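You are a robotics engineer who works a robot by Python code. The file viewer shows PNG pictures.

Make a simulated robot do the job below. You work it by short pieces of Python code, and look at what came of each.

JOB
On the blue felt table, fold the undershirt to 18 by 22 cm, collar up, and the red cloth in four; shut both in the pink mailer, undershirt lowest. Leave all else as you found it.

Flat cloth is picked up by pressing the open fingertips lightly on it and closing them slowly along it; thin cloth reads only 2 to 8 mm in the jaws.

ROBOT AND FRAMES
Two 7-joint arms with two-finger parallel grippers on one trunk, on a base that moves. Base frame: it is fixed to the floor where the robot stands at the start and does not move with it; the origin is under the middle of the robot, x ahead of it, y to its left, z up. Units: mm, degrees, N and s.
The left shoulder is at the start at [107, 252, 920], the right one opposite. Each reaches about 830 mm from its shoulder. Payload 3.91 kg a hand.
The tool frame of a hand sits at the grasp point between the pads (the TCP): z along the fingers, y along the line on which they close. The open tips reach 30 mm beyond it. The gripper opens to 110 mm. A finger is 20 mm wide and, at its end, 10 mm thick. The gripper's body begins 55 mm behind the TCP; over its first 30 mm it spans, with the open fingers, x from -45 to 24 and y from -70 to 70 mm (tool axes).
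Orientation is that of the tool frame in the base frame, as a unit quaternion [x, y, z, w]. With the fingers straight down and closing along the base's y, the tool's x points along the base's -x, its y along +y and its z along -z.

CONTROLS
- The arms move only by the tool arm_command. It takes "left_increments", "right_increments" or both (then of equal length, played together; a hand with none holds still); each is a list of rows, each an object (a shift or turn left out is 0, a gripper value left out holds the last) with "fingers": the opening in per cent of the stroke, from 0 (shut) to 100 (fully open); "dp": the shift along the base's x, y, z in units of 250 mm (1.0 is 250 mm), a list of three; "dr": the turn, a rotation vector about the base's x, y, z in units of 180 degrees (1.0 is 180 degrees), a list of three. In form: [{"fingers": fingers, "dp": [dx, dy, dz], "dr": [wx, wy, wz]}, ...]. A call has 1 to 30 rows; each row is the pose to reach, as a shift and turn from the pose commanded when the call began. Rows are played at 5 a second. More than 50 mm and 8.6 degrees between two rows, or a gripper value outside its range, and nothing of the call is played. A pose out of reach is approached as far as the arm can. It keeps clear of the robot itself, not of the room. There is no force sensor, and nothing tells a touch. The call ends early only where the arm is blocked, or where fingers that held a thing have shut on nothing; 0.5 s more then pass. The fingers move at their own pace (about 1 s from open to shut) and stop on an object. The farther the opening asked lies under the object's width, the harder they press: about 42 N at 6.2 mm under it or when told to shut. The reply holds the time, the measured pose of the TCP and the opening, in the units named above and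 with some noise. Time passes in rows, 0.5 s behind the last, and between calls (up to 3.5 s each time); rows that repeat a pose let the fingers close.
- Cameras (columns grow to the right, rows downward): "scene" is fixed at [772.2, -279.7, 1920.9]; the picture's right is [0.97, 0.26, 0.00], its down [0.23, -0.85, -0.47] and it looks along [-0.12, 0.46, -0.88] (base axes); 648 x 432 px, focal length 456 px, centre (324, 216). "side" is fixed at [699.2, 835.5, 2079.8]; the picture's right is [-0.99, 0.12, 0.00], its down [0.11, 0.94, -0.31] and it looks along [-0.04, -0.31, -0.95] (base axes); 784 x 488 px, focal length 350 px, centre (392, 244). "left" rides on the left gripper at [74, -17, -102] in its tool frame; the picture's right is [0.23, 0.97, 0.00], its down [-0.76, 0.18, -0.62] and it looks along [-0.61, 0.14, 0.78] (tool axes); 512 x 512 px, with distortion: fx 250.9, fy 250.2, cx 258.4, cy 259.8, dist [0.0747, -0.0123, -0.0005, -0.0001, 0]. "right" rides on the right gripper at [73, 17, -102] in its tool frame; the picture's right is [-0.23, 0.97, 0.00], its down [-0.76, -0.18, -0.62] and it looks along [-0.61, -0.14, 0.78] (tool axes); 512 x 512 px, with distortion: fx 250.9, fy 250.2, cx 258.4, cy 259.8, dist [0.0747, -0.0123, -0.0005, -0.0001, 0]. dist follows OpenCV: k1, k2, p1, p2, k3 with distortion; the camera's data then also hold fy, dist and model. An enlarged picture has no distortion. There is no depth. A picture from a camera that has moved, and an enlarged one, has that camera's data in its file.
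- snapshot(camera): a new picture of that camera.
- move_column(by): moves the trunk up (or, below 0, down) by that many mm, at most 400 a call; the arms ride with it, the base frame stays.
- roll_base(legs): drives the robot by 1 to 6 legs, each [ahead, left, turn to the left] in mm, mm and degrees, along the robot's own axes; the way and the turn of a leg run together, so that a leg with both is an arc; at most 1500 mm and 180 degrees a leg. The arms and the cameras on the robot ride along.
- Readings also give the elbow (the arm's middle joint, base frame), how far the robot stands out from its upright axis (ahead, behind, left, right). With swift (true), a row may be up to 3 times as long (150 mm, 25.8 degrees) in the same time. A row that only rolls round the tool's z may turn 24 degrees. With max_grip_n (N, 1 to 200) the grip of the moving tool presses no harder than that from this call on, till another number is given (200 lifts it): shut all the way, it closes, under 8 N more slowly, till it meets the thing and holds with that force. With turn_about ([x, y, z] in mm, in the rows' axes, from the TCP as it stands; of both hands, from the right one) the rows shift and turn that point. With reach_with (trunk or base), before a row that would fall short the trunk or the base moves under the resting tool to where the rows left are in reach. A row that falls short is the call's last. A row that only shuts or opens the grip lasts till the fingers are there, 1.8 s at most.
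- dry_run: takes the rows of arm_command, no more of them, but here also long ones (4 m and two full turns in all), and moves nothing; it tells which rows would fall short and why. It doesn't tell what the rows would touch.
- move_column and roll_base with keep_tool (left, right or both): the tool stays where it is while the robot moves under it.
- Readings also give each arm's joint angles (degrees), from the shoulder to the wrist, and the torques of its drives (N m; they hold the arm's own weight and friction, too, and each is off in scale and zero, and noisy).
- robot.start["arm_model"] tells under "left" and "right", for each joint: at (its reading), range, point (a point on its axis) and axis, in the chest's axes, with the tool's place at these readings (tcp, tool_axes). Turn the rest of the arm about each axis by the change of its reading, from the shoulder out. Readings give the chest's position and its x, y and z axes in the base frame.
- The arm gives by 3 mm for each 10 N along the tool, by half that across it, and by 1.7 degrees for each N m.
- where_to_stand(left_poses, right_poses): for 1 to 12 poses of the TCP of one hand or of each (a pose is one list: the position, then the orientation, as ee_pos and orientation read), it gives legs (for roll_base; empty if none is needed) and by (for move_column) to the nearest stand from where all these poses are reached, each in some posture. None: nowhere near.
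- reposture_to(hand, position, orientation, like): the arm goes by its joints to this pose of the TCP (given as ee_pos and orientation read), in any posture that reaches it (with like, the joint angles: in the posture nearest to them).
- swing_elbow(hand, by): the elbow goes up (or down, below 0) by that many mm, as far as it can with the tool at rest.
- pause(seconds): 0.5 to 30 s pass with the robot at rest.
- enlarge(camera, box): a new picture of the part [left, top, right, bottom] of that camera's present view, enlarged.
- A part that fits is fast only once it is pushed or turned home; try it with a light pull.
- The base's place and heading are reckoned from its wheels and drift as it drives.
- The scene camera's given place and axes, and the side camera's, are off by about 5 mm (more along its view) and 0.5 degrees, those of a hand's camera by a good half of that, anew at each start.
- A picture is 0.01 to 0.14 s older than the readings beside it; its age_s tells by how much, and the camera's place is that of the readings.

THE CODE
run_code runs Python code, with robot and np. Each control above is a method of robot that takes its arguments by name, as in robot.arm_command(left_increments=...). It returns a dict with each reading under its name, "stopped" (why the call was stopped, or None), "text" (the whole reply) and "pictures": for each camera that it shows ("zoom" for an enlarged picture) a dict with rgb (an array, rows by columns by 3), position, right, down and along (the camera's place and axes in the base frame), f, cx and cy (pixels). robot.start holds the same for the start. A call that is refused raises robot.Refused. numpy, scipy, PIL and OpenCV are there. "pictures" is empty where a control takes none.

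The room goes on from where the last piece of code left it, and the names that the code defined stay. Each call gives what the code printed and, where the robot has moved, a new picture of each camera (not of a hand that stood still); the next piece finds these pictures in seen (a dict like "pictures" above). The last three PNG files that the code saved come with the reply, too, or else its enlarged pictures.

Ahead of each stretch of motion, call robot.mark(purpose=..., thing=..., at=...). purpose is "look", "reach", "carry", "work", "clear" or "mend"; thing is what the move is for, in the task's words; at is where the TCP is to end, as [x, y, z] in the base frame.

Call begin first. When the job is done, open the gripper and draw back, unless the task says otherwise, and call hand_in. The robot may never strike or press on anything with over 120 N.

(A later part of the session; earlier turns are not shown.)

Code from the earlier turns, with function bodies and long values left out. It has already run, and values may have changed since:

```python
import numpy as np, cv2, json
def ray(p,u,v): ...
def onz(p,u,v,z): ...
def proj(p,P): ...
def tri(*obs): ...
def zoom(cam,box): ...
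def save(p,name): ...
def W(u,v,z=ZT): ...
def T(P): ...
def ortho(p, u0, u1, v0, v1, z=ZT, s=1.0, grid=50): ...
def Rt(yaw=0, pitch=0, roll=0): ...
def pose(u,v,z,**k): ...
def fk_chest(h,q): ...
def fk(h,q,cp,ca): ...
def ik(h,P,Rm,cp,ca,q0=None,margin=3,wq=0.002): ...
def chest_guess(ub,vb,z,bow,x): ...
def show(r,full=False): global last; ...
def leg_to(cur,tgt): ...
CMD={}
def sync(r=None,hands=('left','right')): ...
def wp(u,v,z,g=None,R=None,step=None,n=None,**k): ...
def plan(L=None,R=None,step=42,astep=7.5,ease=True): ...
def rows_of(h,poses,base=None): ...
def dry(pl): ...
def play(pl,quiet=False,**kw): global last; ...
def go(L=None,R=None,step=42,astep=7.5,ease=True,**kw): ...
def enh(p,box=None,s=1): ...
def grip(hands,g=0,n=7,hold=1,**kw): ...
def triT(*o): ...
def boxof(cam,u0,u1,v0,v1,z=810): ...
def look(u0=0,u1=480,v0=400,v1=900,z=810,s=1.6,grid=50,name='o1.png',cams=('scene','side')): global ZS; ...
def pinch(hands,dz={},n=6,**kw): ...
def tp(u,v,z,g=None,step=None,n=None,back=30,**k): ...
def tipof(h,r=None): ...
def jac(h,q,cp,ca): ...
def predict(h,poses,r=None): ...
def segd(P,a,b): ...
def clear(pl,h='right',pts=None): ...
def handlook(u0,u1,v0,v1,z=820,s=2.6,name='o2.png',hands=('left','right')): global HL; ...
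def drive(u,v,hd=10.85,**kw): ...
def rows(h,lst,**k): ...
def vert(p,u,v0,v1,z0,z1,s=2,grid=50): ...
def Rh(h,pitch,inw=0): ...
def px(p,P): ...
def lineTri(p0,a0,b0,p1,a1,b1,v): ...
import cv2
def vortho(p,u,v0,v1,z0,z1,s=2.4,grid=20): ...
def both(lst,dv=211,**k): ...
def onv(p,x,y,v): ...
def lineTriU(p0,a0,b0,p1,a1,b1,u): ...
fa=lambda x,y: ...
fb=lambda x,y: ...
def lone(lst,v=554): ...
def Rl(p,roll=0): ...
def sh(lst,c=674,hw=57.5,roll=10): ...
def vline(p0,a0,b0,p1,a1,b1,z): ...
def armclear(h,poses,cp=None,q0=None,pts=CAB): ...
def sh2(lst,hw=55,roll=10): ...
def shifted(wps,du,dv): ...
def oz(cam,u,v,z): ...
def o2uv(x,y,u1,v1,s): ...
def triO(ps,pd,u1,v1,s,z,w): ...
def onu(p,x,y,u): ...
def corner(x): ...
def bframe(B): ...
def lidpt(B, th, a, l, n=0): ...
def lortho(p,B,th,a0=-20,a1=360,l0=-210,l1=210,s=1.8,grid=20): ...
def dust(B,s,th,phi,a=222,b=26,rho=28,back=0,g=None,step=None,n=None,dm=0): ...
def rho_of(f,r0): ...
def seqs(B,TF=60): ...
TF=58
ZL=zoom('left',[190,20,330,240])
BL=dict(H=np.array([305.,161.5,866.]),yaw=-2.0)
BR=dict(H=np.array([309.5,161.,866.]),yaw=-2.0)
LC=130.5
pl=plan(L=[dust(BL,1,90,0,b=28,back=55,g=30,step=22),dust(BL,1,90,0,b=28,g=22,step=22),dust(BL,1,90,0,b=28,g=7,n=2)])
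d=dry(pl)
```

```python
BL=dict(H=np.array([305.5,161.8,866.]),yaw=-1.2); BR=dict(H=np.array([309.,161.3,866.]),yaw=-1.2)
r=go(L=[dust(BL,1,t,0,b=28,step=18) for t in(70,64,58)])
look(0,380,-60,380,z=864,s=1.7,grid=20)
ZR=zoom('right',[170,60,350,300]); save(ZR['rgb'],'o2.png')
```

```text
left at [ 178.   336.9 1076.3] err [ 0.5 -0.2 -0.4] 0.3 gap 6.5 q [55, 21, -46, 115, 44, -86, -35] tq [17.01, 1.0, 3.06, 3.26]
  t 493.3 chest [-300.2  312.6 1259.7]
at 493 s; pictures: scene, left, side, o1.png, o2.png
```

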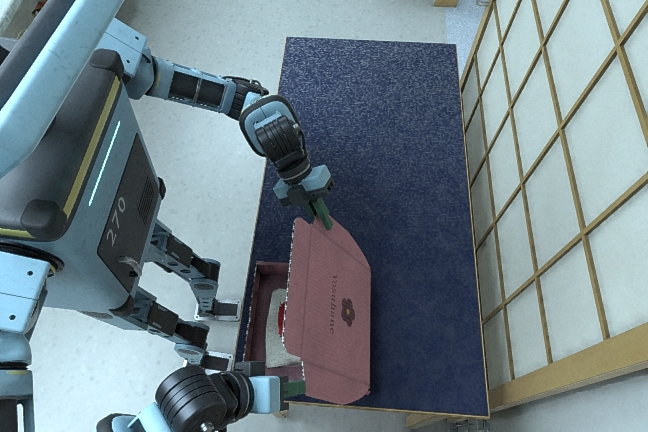

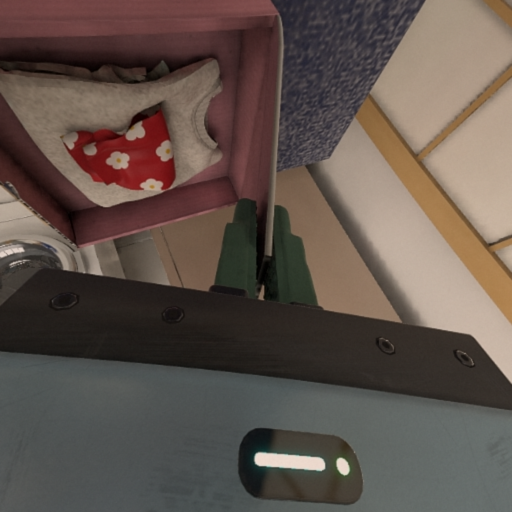

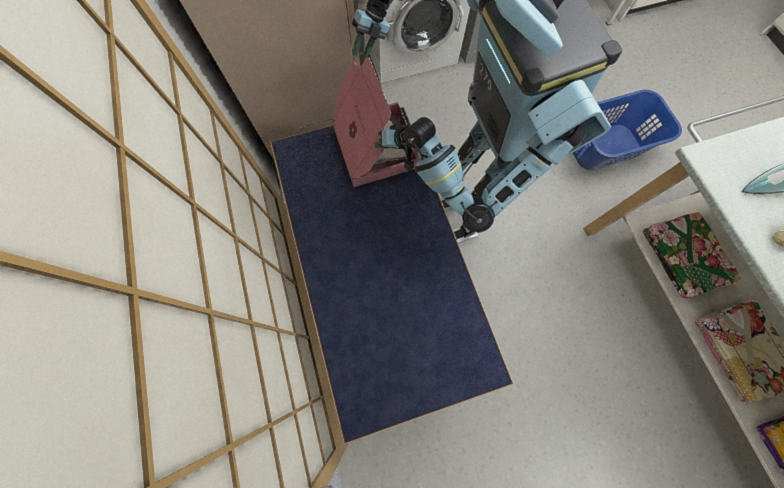

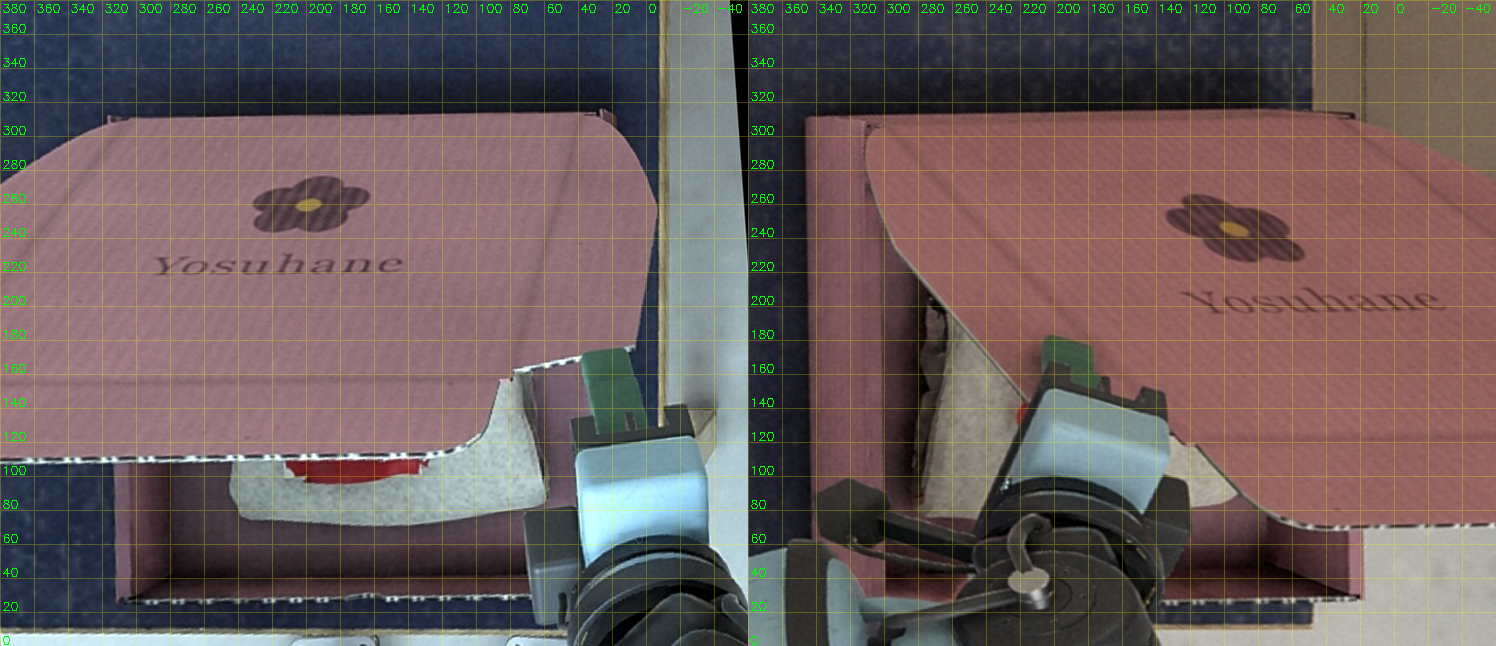

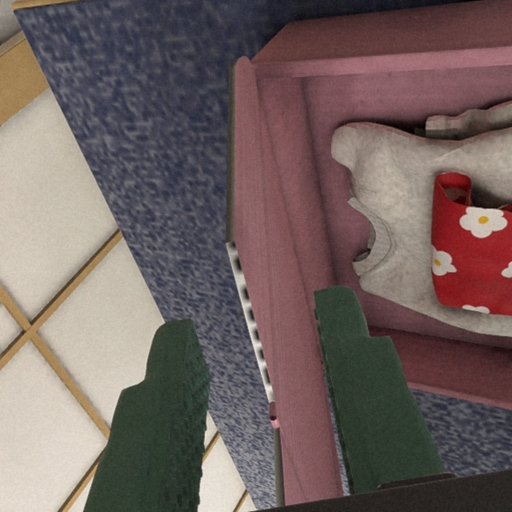

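```python
from PIL import Image
pics={c:robot.snapshot(camera=c)['pictures'][c] for c in ('scene','side','left','right')}
Image.fromarray(np.hstack([pics['left']['rgb'],pics['right']['rgb']])).resize((1536,768),Image.LANCZOS).save('h.png')
for c in ('scene','side'):
    print(c, proj(pics[c], np.array([W(20,20,866),W(20,320,866),W(310,20,866),W(310,320,866),W(120,170,1150)])))
```

```text
scene [[235.52045538 383.58056742]
 [254.83553543 257.63615545]
 [367.76193542 393.35049406]
 [370.65831081 265.11735015]
 [277.19305573 275.8541984 ]]
side [[399.57421728 101.78400789]
 [423.03566509 161.26060826]
 [332.83947459 119.27866104]
 [352.38260777 181.10926838]
 [386.53122813  84.81434875]]
at 493 s; pictures: h.png
```

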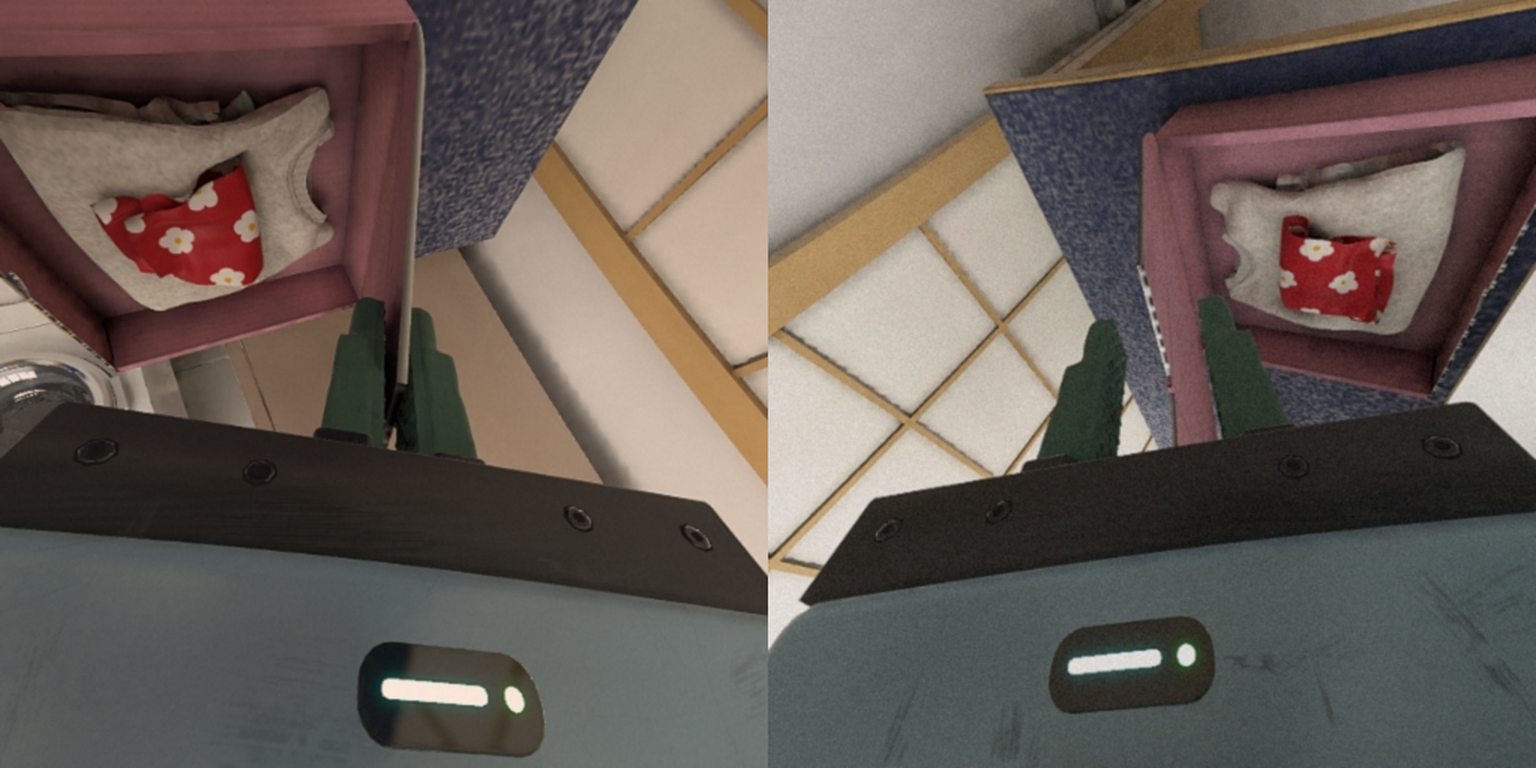

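View /tmp/h.png

```text
The path /tmp/h.png does not exist. Please provide a valid path.
```

```python
zs=zoom('scene',[200,220,440,420]); zd=zoom('side',[300,40,460,200])
a=cv2.resize(zs['rgb'],(960,800),interpolation=cv2.INTER_CUBIC); b=cv2.resize(zd['rgb'],(800,800),interpolation=cv2.INTER_CUBIC)
save(np.hstack([a,b]),'o1.png'); print(zs['rgb'].shape,zd['rgb'].shape)
zr=zoom('right',[160,0,416,300]); zl=zoom('left',[160,0,416,300])
print(zr['rgb'].shape)
save(np.hstack([zl['rgb'],zr['rgb']]),'o2.png')
```

```text
(432, 648, 3) (488, 784, 3)
(512, 512, 3)
at 493 s; pictures: o1.png, o2.png
```

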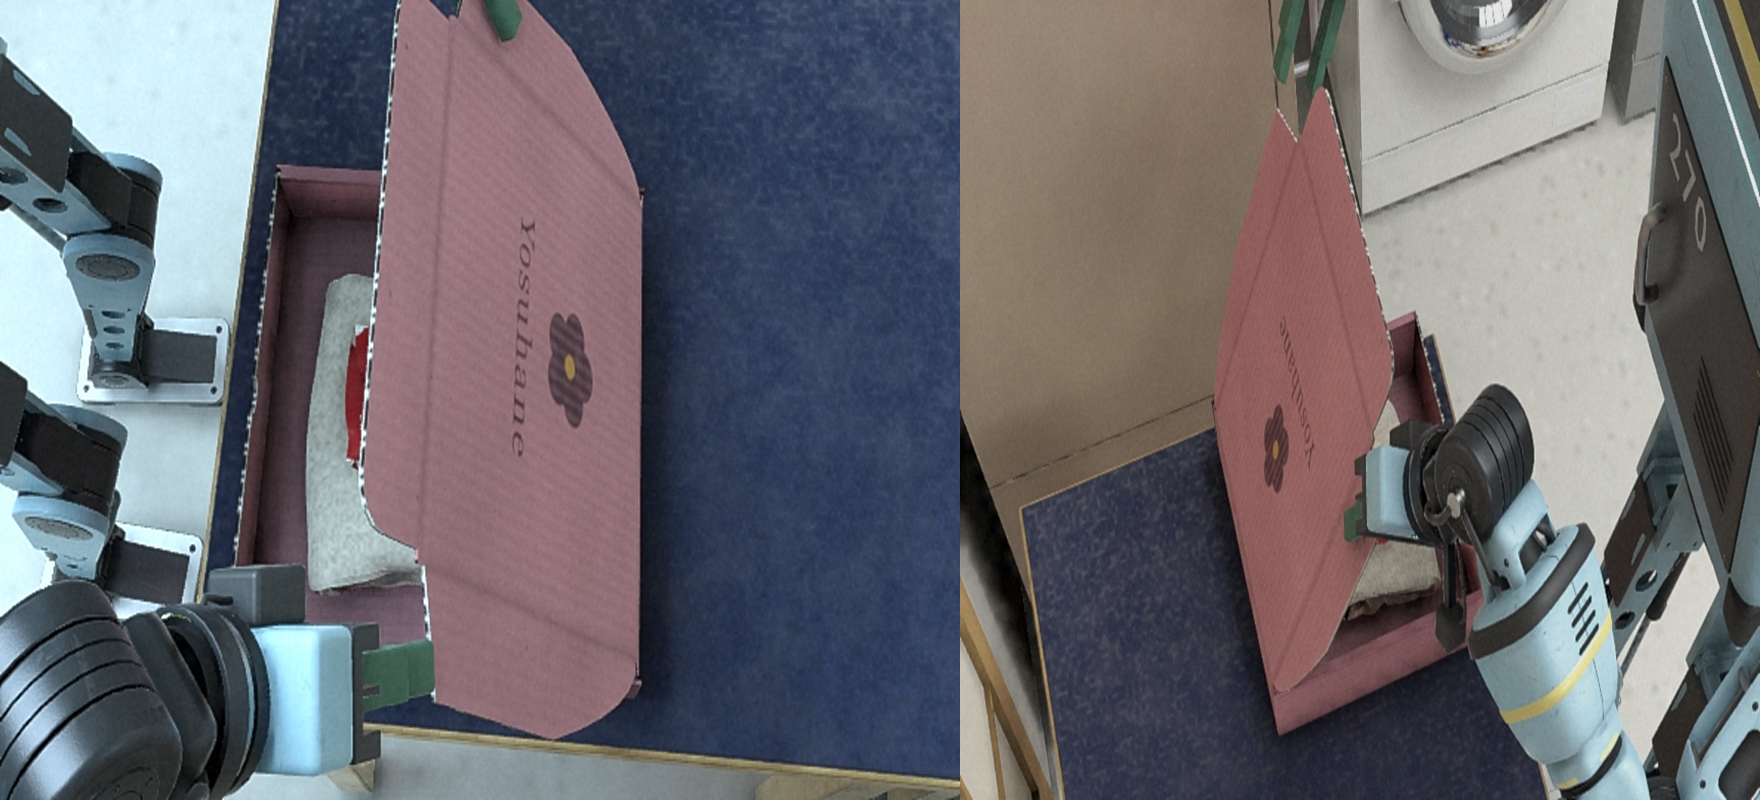

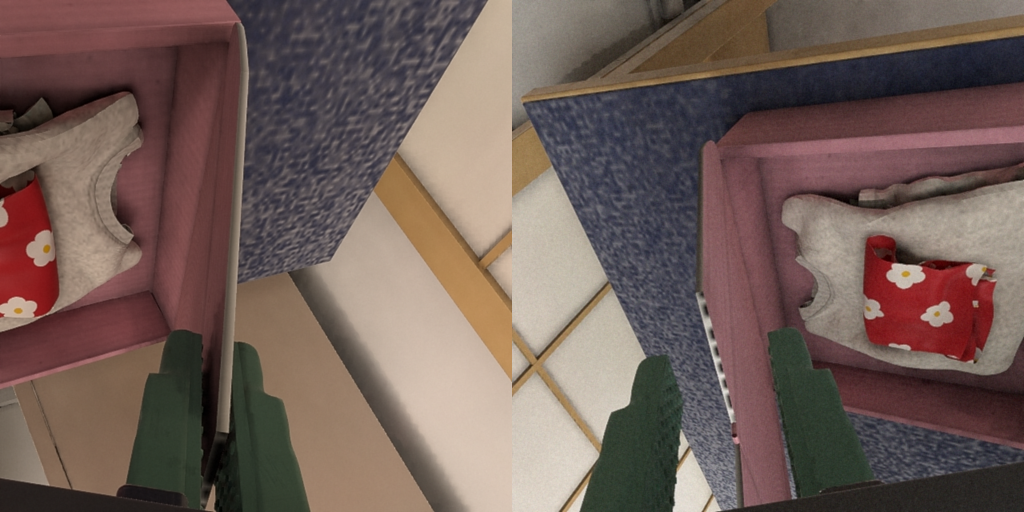

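```python
def flap_pts(B,s,th,phi,AB):
    o,Rw=bframe(B); t=np.radians(th); f=np.radians(phi)
    ea=Rw.apply([-np.cos(t),0,np.sin(t)]); en=Rw.apply([-np.sin(t),0,-np.cos(t)]); el=Rw.apply([0,1,0])
    eb=s*np.cos(f)*el+np.sin(f)*en
    return np.array([o+s*LC*el+a*ea+b*eb for a,b in AB])
def tuck_pts(B,th,psi,CL):
    o,Rw=bframe(B); t=np.radians(th); f=np.radians(psi)
    ea=Rw.apply([-np.cos(t),0,np.sin(t)]); en=Rw.apply([-np.sin(t),0,-np.cos(t)]); el=Rw.apply([0,1,0])
    ec=np.cos(f)*ea+np.sin(f)*en
    return np.array([o+279*ea+c*ec+l*el for c,l in CL])
def boxlines(B,th,phl=0,phr=0,psi=0):
    o,Rw=bframe(B)
    L=[]
    L.append(np.array([o+Rw.apply(x) for x in [(0,144,0),(-283,144,0),(-283,-144,0),(0,-144,0),(0,144,0)]]))
    L.append(lidpt(B,th,np.array([0,279,279,0.]),np.array([LC,LC,-LC,-LC]),np.zeros(4)))
    for s,ph in((1,phl),(-1,phr)):
        L.append(flap_pts(B,s,th,ph,[(271,0),(252,55),(120,55)]))
    L.append(tuck_pts(B,th,psi,[(0,129),(57,129),(57,-129),(0,-129)]))
    return L
def overlay(p,L,sc=2,col=(0,255,0)):
    im=cv2.resize(p['rgb'],None,fx=sc,fy=sc,interpolation=cv2.INTER_CUBIC)
    for l in L:
        for a,b in zip(l[:-1],l[1:]):
            P=a+(b-a)*np.linspace(0,1,60)[:,None]
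            X=P-p['position']; dz=X@np.array(p['along']); ok=(dz>5)&(np.linalg.norm(X,axis=1)<dz*1.9)
            q=proj(p,P)
            for i in range(0,60):
                if ok[i]: cv2.circle(im,(int(round((q[i,0]+.5)*sc-.5)),int(round((q[i,1]+.5)*sc-.5))),1,col,-1)
    return im
BL=dict(H=np.array([302,164.5,866.]),yaw=0.6); BR=dict(H=np.array([306,164,866.]),yaw=0.6); BF=dict(H=np.array([312,167,866.]),yaw=0.6)
save(np.hstack([overlay(pics['left'],boxlines(BL,58),sc=2),overlay(pics['right'],boxlines(BR,58),sc=2)]),'o2.png')
save(overlay(zs,boxlines(BF,58),sc=2),'o1.png'); save(overlay(zd,boxlines(BF,58),sc=2),'o3.png')
```

```text
at 493 s; pictures: o1.png, o3.png
```

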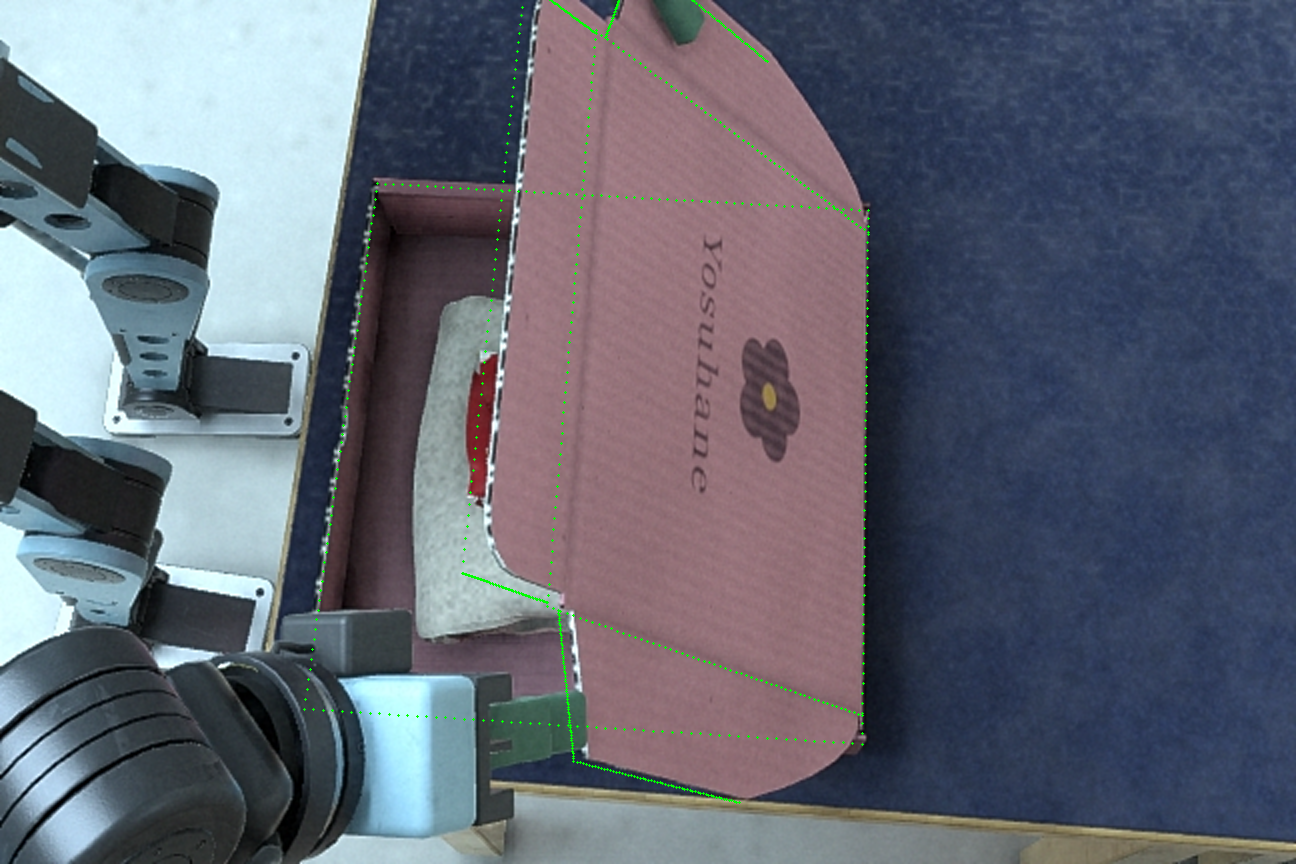

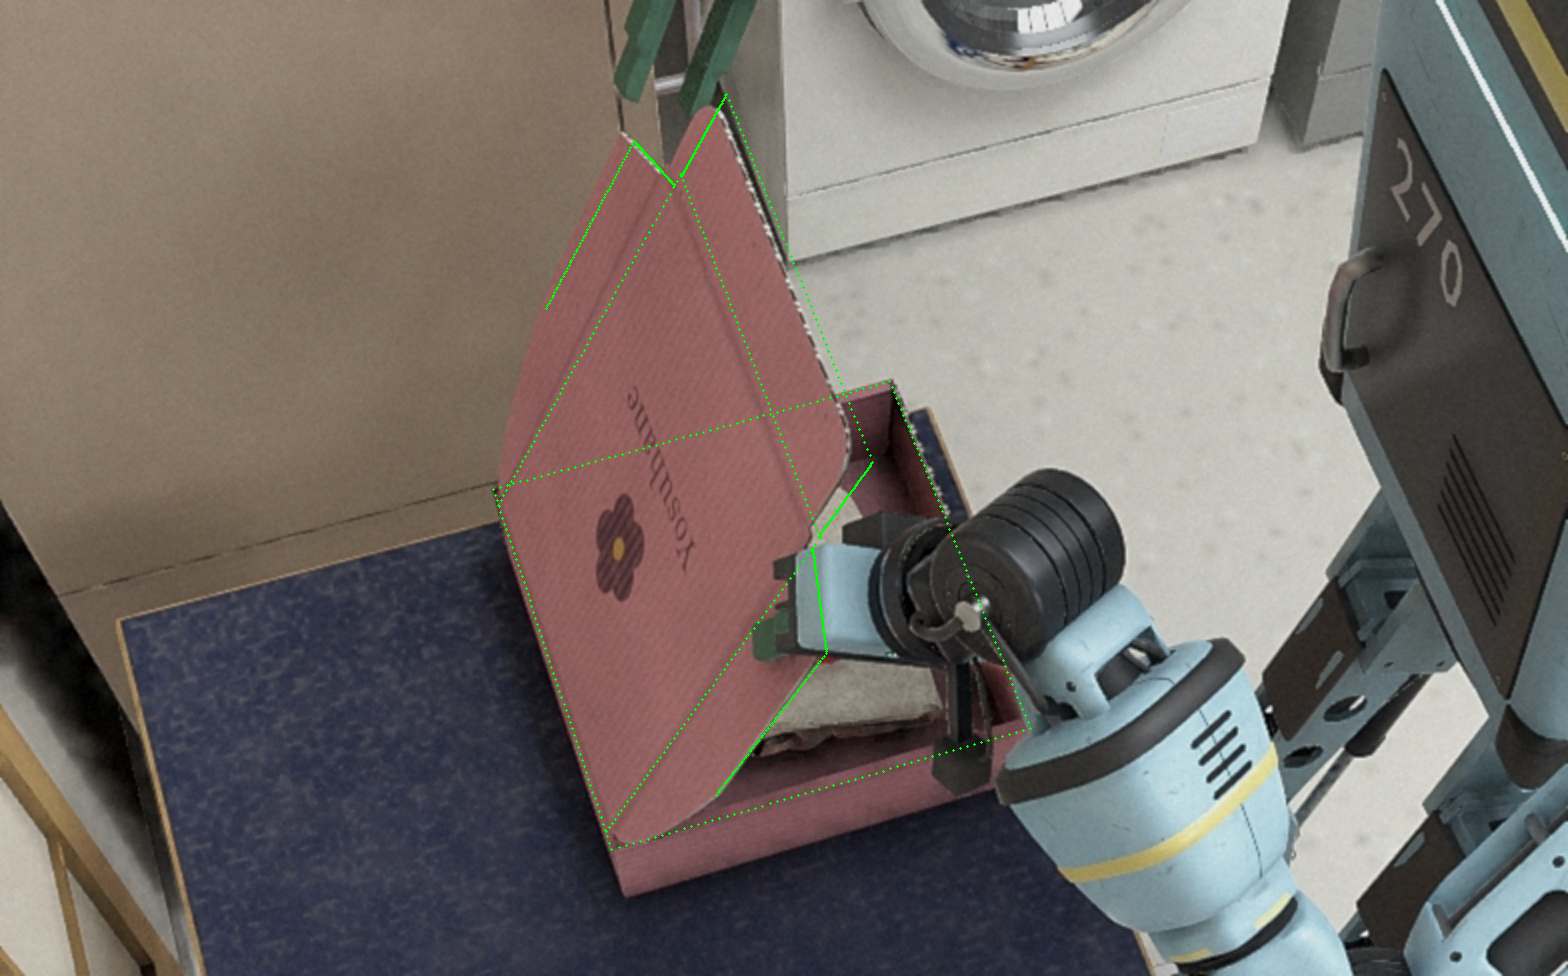

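```python
save(np.hstack([overlay(zl,boxlines(BL,58),sc=2)[:,:900],overlay(zr,boxlines(BR,59.5),sc=2)[:,:900]]),'o2.png')
import os; print(os.getcwd())
```

```text
/workdir/runs/start0
at 493 s; pictures: o2.png
```

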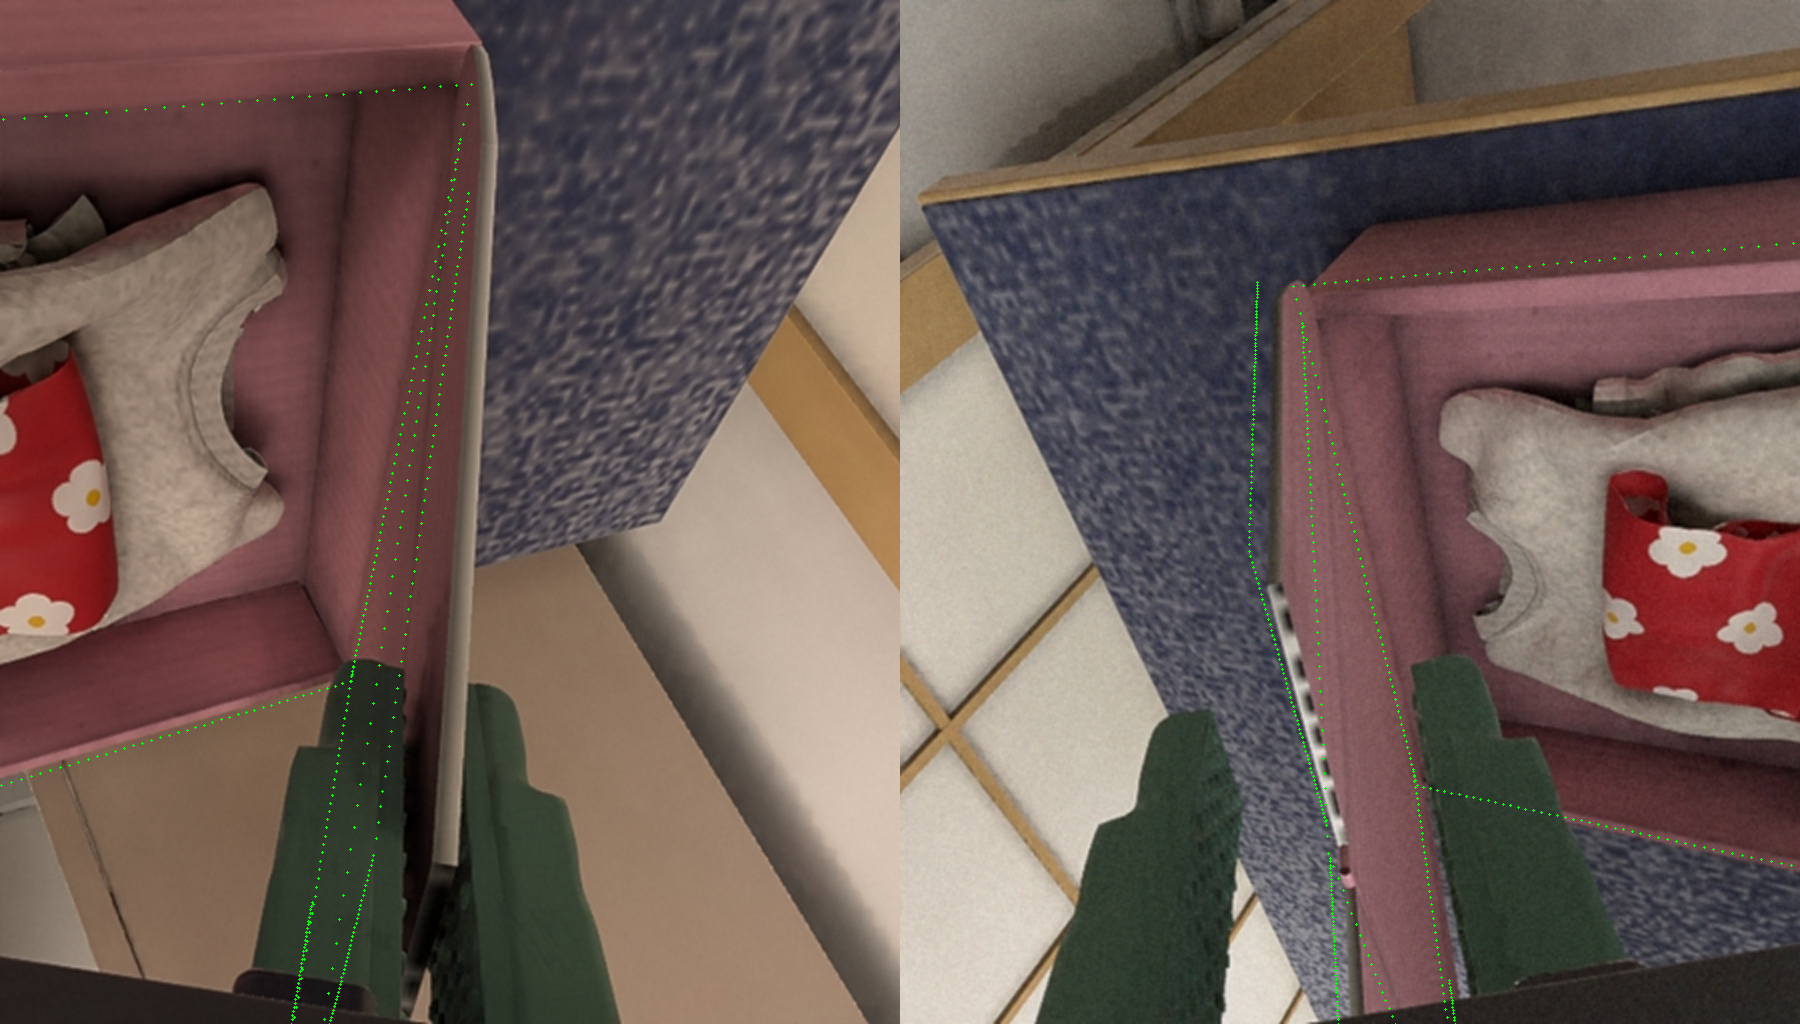

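```python
zl2=zoom('left',[0,0,300,300]); zr2=zoom('right',[212,20,512,320])
a=ortho(zl2,0,340,0,340,z=866,s=2.6,grid=20); b=ortho(zr2,0,340,0,340,z=866,s=2.6,grid=20)
save(np.hstack([a,b]),'o2.png')
print(T(zl2['position']),T(zr2['position']))
```

```text
[ 134.4  449.2 1113.9] [  79.5 -109.2 1195.4]
at 493 s; pictures: o2.png
```

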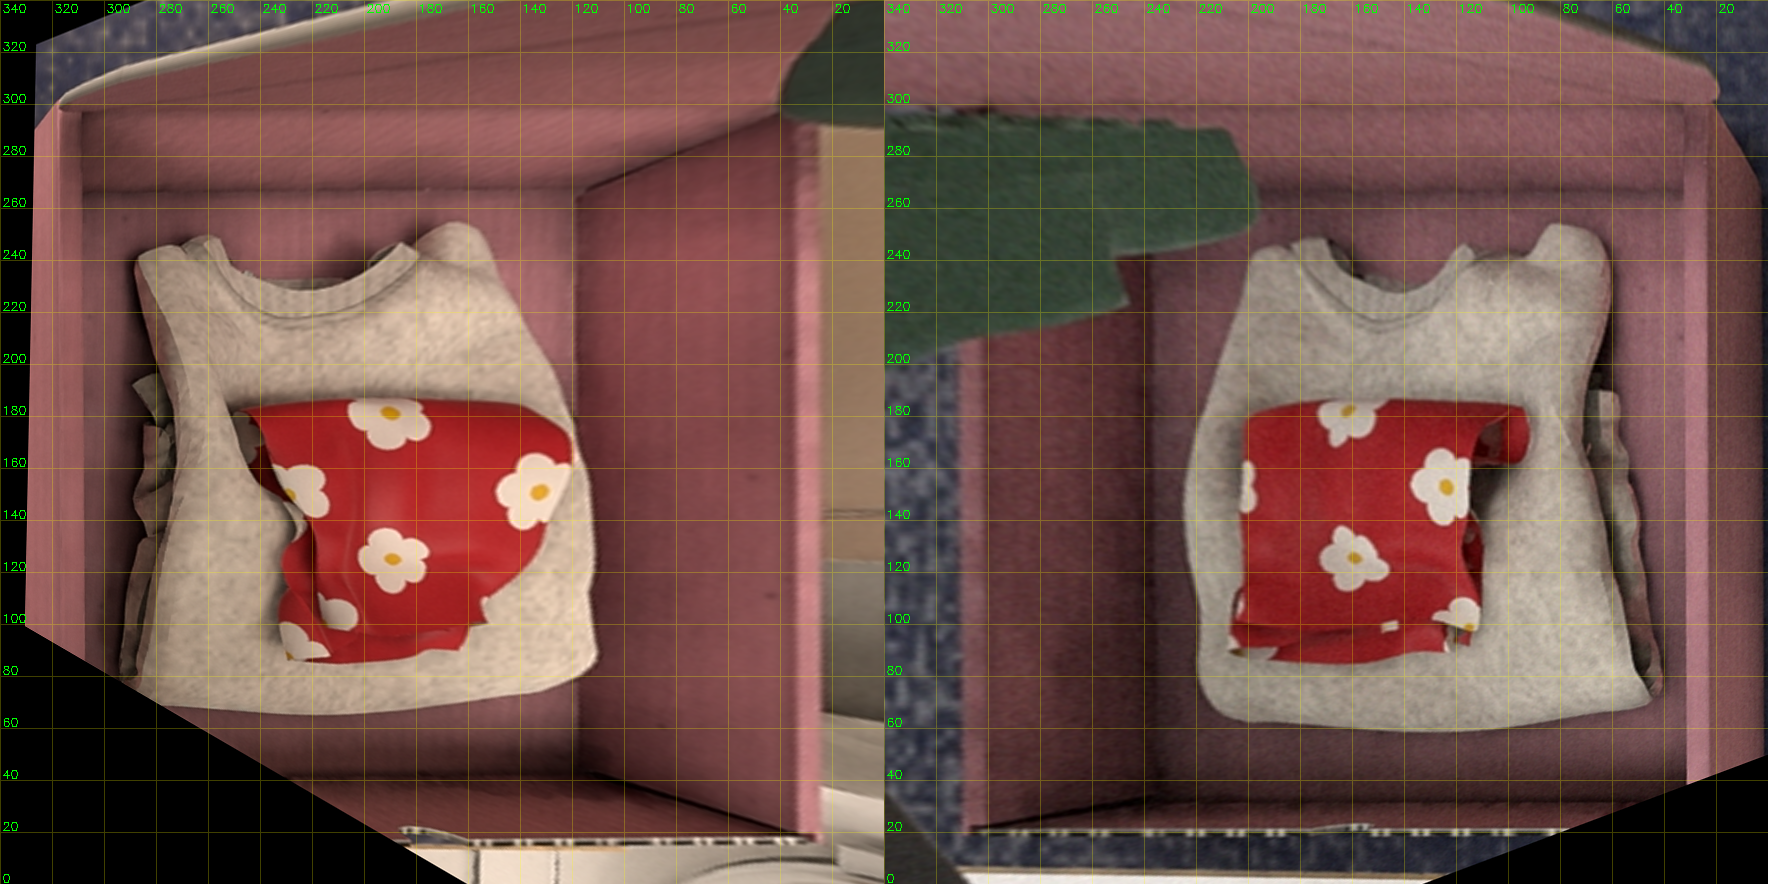

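```python
def boxfor(cam,P,m=10):
    q=proj(pics[cam],P); x0,y0=q.min(0)-m; x1,y1=q.max(0)+m; return [x0,y0,x1,y1]
th=59.7
Pl=lidpt(BF,th,np.array([170,170,300,300.]),np.array([100,210,100,210.]),np.zeros(4))
z1=zoom('scene',boxfor('scene',Pl)); z2=zoom('side',boxfor('side',Pl))
def fingerlines(h,r=None,gap=None,off=(0,0,0)):
    c=CMD[h]; R=c['R']; p=c['p']+np.array(off); g=(gap if gap is not None else c['g'])/2
    L=[]
    for s in (1,-1):
        L.append(p+R.apply([(-10,s*g,-40),(-10,s*g,30),(10,s*g,30),(10,s*g,-40)]))
        L.append(p+R.apply([(-10,s*(g+10),0),(-10,s*(g+10),30),(10,s*(g+10),30),(10,s*(g+10),0)]))
    return L
save(overlay(z1,boxlines(BF,th)+fingerlines('left'),sc=2),'o1.png'); save(overlay(z2,boxlines(BF,th)+fingerlines('left'),sc=2),'o3.png')
```

```text
at 493 s; pictures: o1.png, o3.png
```

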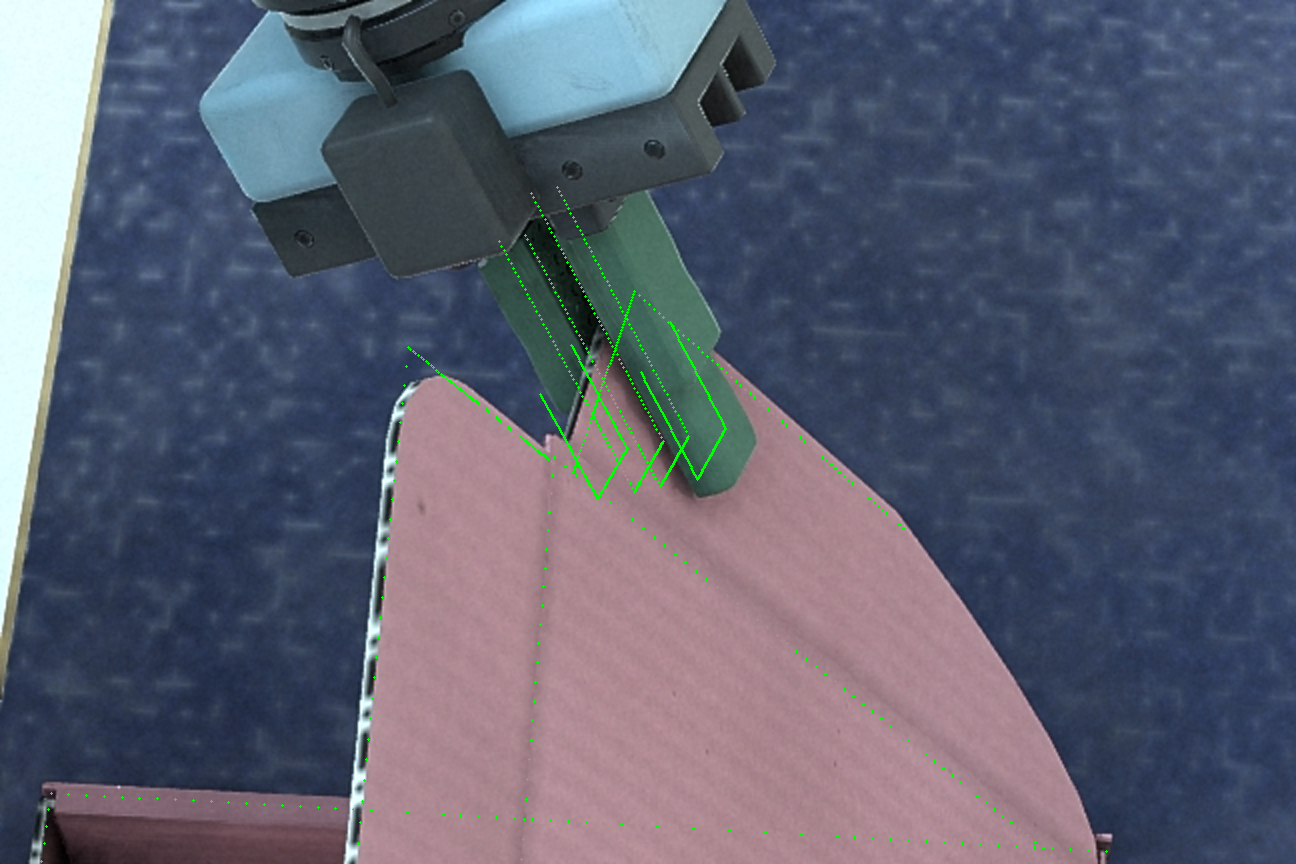

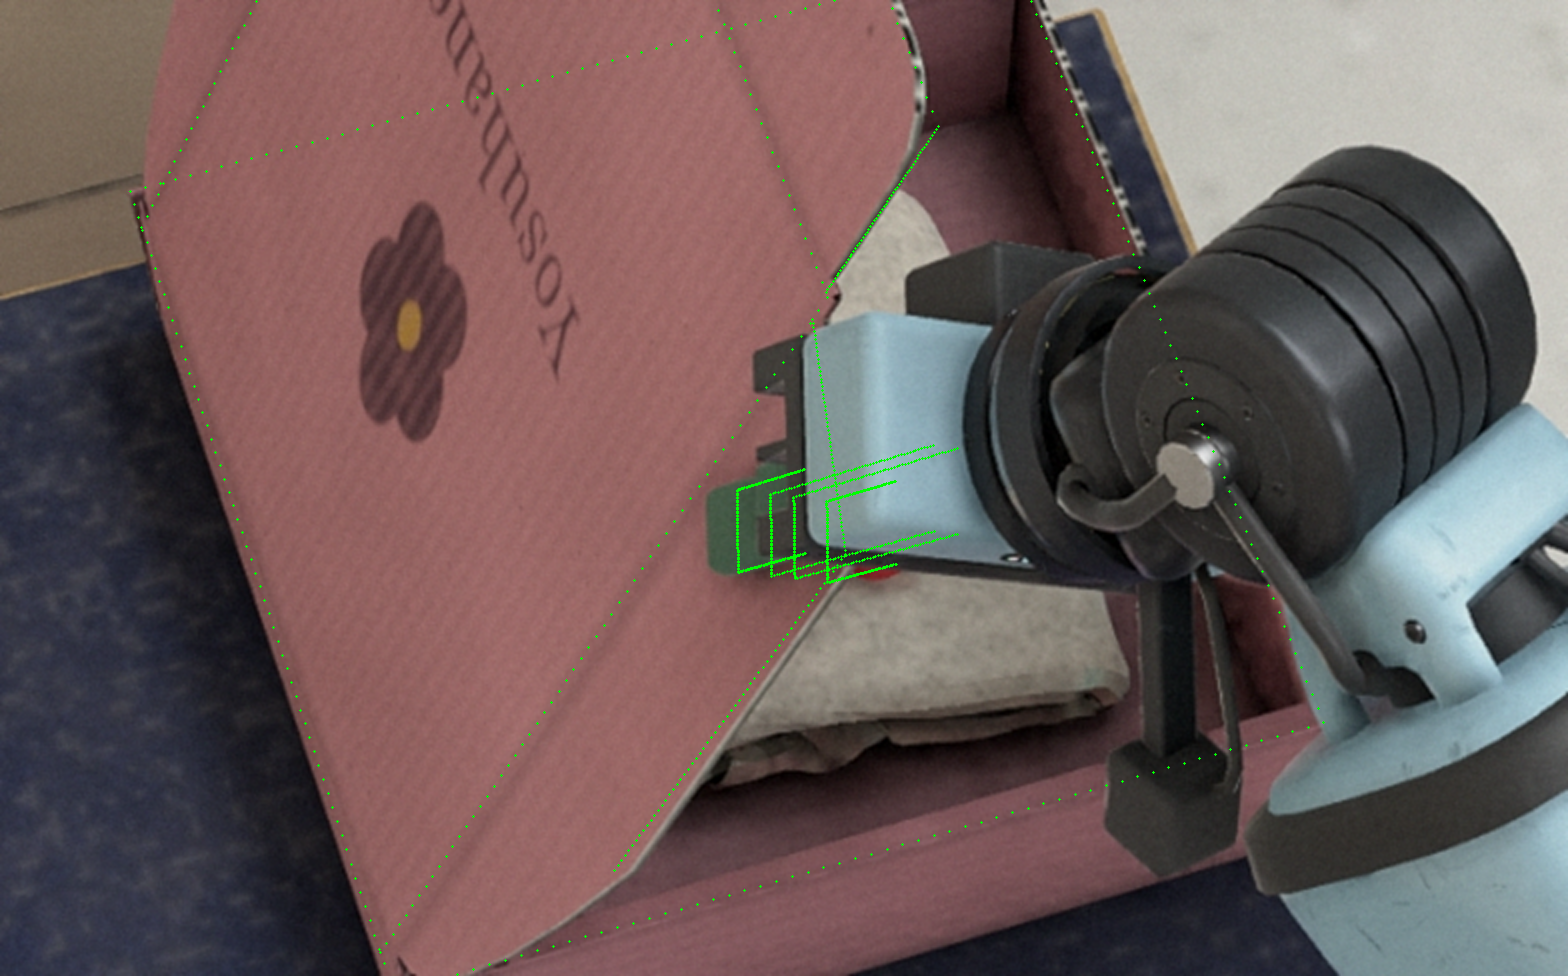

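```python
LC=133
BF=dict(H=np.array([312,169,866.]),yaw=0.6); BL=dict(H=np.array([301.5,172,867.]),yaw=0.6); BR=dict(H=np.array([304.5,167,866.]),yaw=0.6)
def tipcoords(h,B):
    c=CMD[h]; tip=c['p']+30*c['R'].as_matrix()[:,2]; o,Rw=bframe(B); x=Rw.inv().apply(tip-o)
    return np.degrees(np.arctan2(x[2],-x[0])), np.hypot(x[0],x[2]), x[1]
print(tipcoords('left',BL),tipcoords('right',BR))
thL=tipcoords('left',BL)[0]
w=dust(BR,-1,59.2,0,rho=14,b=30); 
print(CMD['right']['R'].inv().apply(w['p']-CMD['right']['p']), np.degrees((w['R']*CMD['right']['R'].inv()).magnitude()))
phs=[0,15,30,45,60,75,90,105,120]
Lw=[dust(BL,1,thL,f,a=221,b=19+8*min(1,f/60),rho=28) for f in phs]
Rw_=[dust(BR,-1,thL-0.3,f,b=30-2*min(1,f/60),rho=rho_of(f,14)) for f in phs]
pl=plan(Lw,Rw_); d=dry(pl); print(d['text'][:600])
print(armclear('right',pl['right'])[0])
oL=predict('left',pl['left'],last); oR=predict('right',pl['right'],last)
for (q,e,w1,t),(q2,e2,w2,t2) in list(zip(oL,oR))[::3]+[(oL[-1],oR[-1])]:
    print(np.round(q).astype(int),np.round(e),np.round(w1),'|',np.round(q2).astype(int),np.round(e2),np.round(w2))
for h,W_ in(('left',Lw),('right',Rw_)):
    c=W_[-1]; print(h,'cam',T(c['p']+c['R'].apply([74,-17 if h=='left' else 17,-102])))
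print([ (j['range']) for j in robot.start['arm_model']['left']['joints']] if 'joints' in robot.start['arm_model']['left'] else robot.start['arm_model']['left'].keys())
```

```text
(np.float64(59.863885793651285), np.float64(216.53453769063216), np.float64(151.8756888813861)) (np.float64(58.449160909153974), np.float64(287.89718601132023), np.float64(-172.93098075787182))
[ 5.4558897  -2.86235531 66.53740236] 2.7341617453795433
dry 19 rows: every row is in reach
every row is in reach
[70, 55, 58, 62, 68, 75, 85, 95, 107, 119, 131, 143, 148, 152, 153, 152, 149, 147, 146]
[ 55  21 -46 115  44 -87 -34] [ -28.  659. 1056.] [  90.  427. 1221.] | [ 67  73 -51 123  75 -71 -46] [-173. -252. 1210.] [  56.  -55. 1275.]
[ 50  19 -44 120  34 -88 -20] [ -44.  652. 1034.] [  64.  423. 1211.] | [ 60  71 -52 120  69 -62 -34] [-171. -248. 1192.] [  68.  -56. 1228.]
[ 43  15 -45 125  16 -89  -1] [ -73.  628. 1000.] [  26.  405. 1189.] | [ 53  75 -50 126  59 -53  -6] [-194. -255. 1193.] [  37.  -51. 1206.]
[ 36   8 -47 126  -4 -92  16] [-102.  587.  974.] [  -4.  371. 1171.] | [ 46  74 -48 132  39 -52  28] [-203. -255. 1182.] [   8.  -29. 1183.]
[ 32  -1 -50 122 -23 -96  32] [-125.  534.  961.] [ -19.  325. 1162.] | [ 39  68 -45 137  20 -64  56] [-193. -241. 1144.] [ -13.    9. 1165.]
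[ 30 -11 -50 114 -38 -99  49] [-140.  479.  965.] [ -18.  275. 1162.] | [ 38  55 -44 138   9 -83  73] [-165. -203. 1088.] [ -16.   58. 1160.]
[  30  -19  -48  106  -48 -102   63] [-145.  435.  979.] [  -5.  237. 1170.] | [ 39  44 -43 136   4 -99  84] [-135. -158. 1052.] [  -4.   96. 1167.]
[  30  -19  -48  106  -48 -102   63] [-145.  435.  979.] [  -5.  237. 1170.] | [ 39  44 -43 136   4 -99  84] [-135. -158. 1052.] [  -4.   96. 1167.]
left cam [  40.8  210.4 1066.1]
right cam [  42.4  123.6 1064.1]
dict_keys(['at', 'range', 'point', 'axis', 'slides', 'tcp', 'tool_axes'])
at 493 s; pictures: scene, side
```

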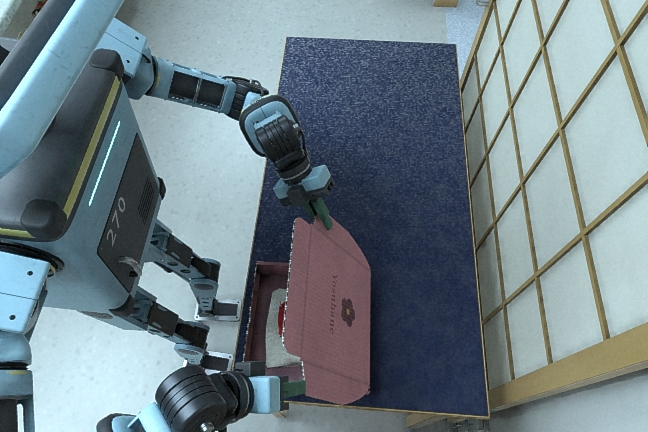

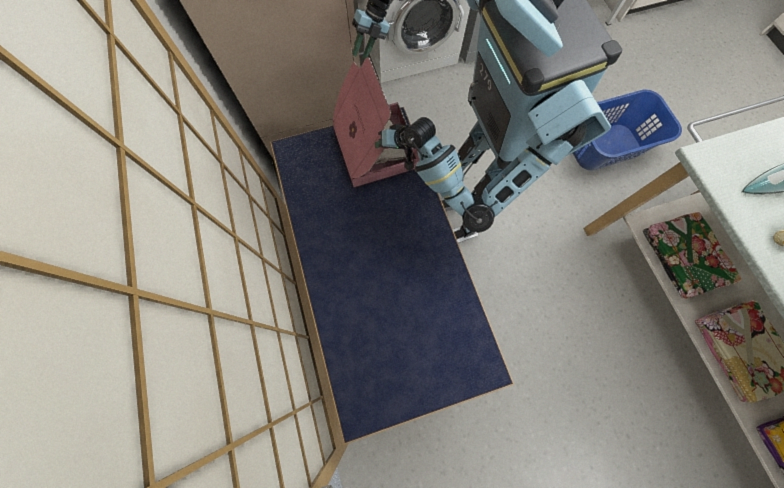

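```python
thR=59.2
w1=dust(BR,-1,thR,0,rho=14,b=30,back=25,g=26); w2=dust(BR,-1,thR,0,rho=14,b=30,g=14,step=20); w3=dict(w2,g=7,n=2)
pl=plan(None,[w1,w2,w3]); print(dry(pl)['text'][:80], armclear('right',pl['right'])[0])
robot.mark(purpose='reach',thing='right dust flap of the pink mailer',at=[float(x) for x in w2['p']])
play(pl)
zr=zoom('right',[160,60,416,316]); zl=zoom('left',[160,60,416,316]); zs=zoom('scene',[200,220,440,420])
save(np.hstack([zl['rgb'],zr['rgb']]),'o2.png'); save(overlay(zs,boxlines(BF,59.7),sc=2),'o1.png')
```

```text
dry 6 rows: every row is in reach
every row is in reach [69, 58, 56, 56, 56, 56]
right at [ 178.7   -4.6 1081.6] err [ 1.   0.  -0.1] 0.2 gap 7.3 q [64, 68, -53, 117, 72, -68, -50] tq [12.01, 5.21, 8.12, 0.48]
  t 495.0 chest [-300.   312.5 1259.8]
at 495 s; pictures: scene, right, side, o2.png, o1.png
```

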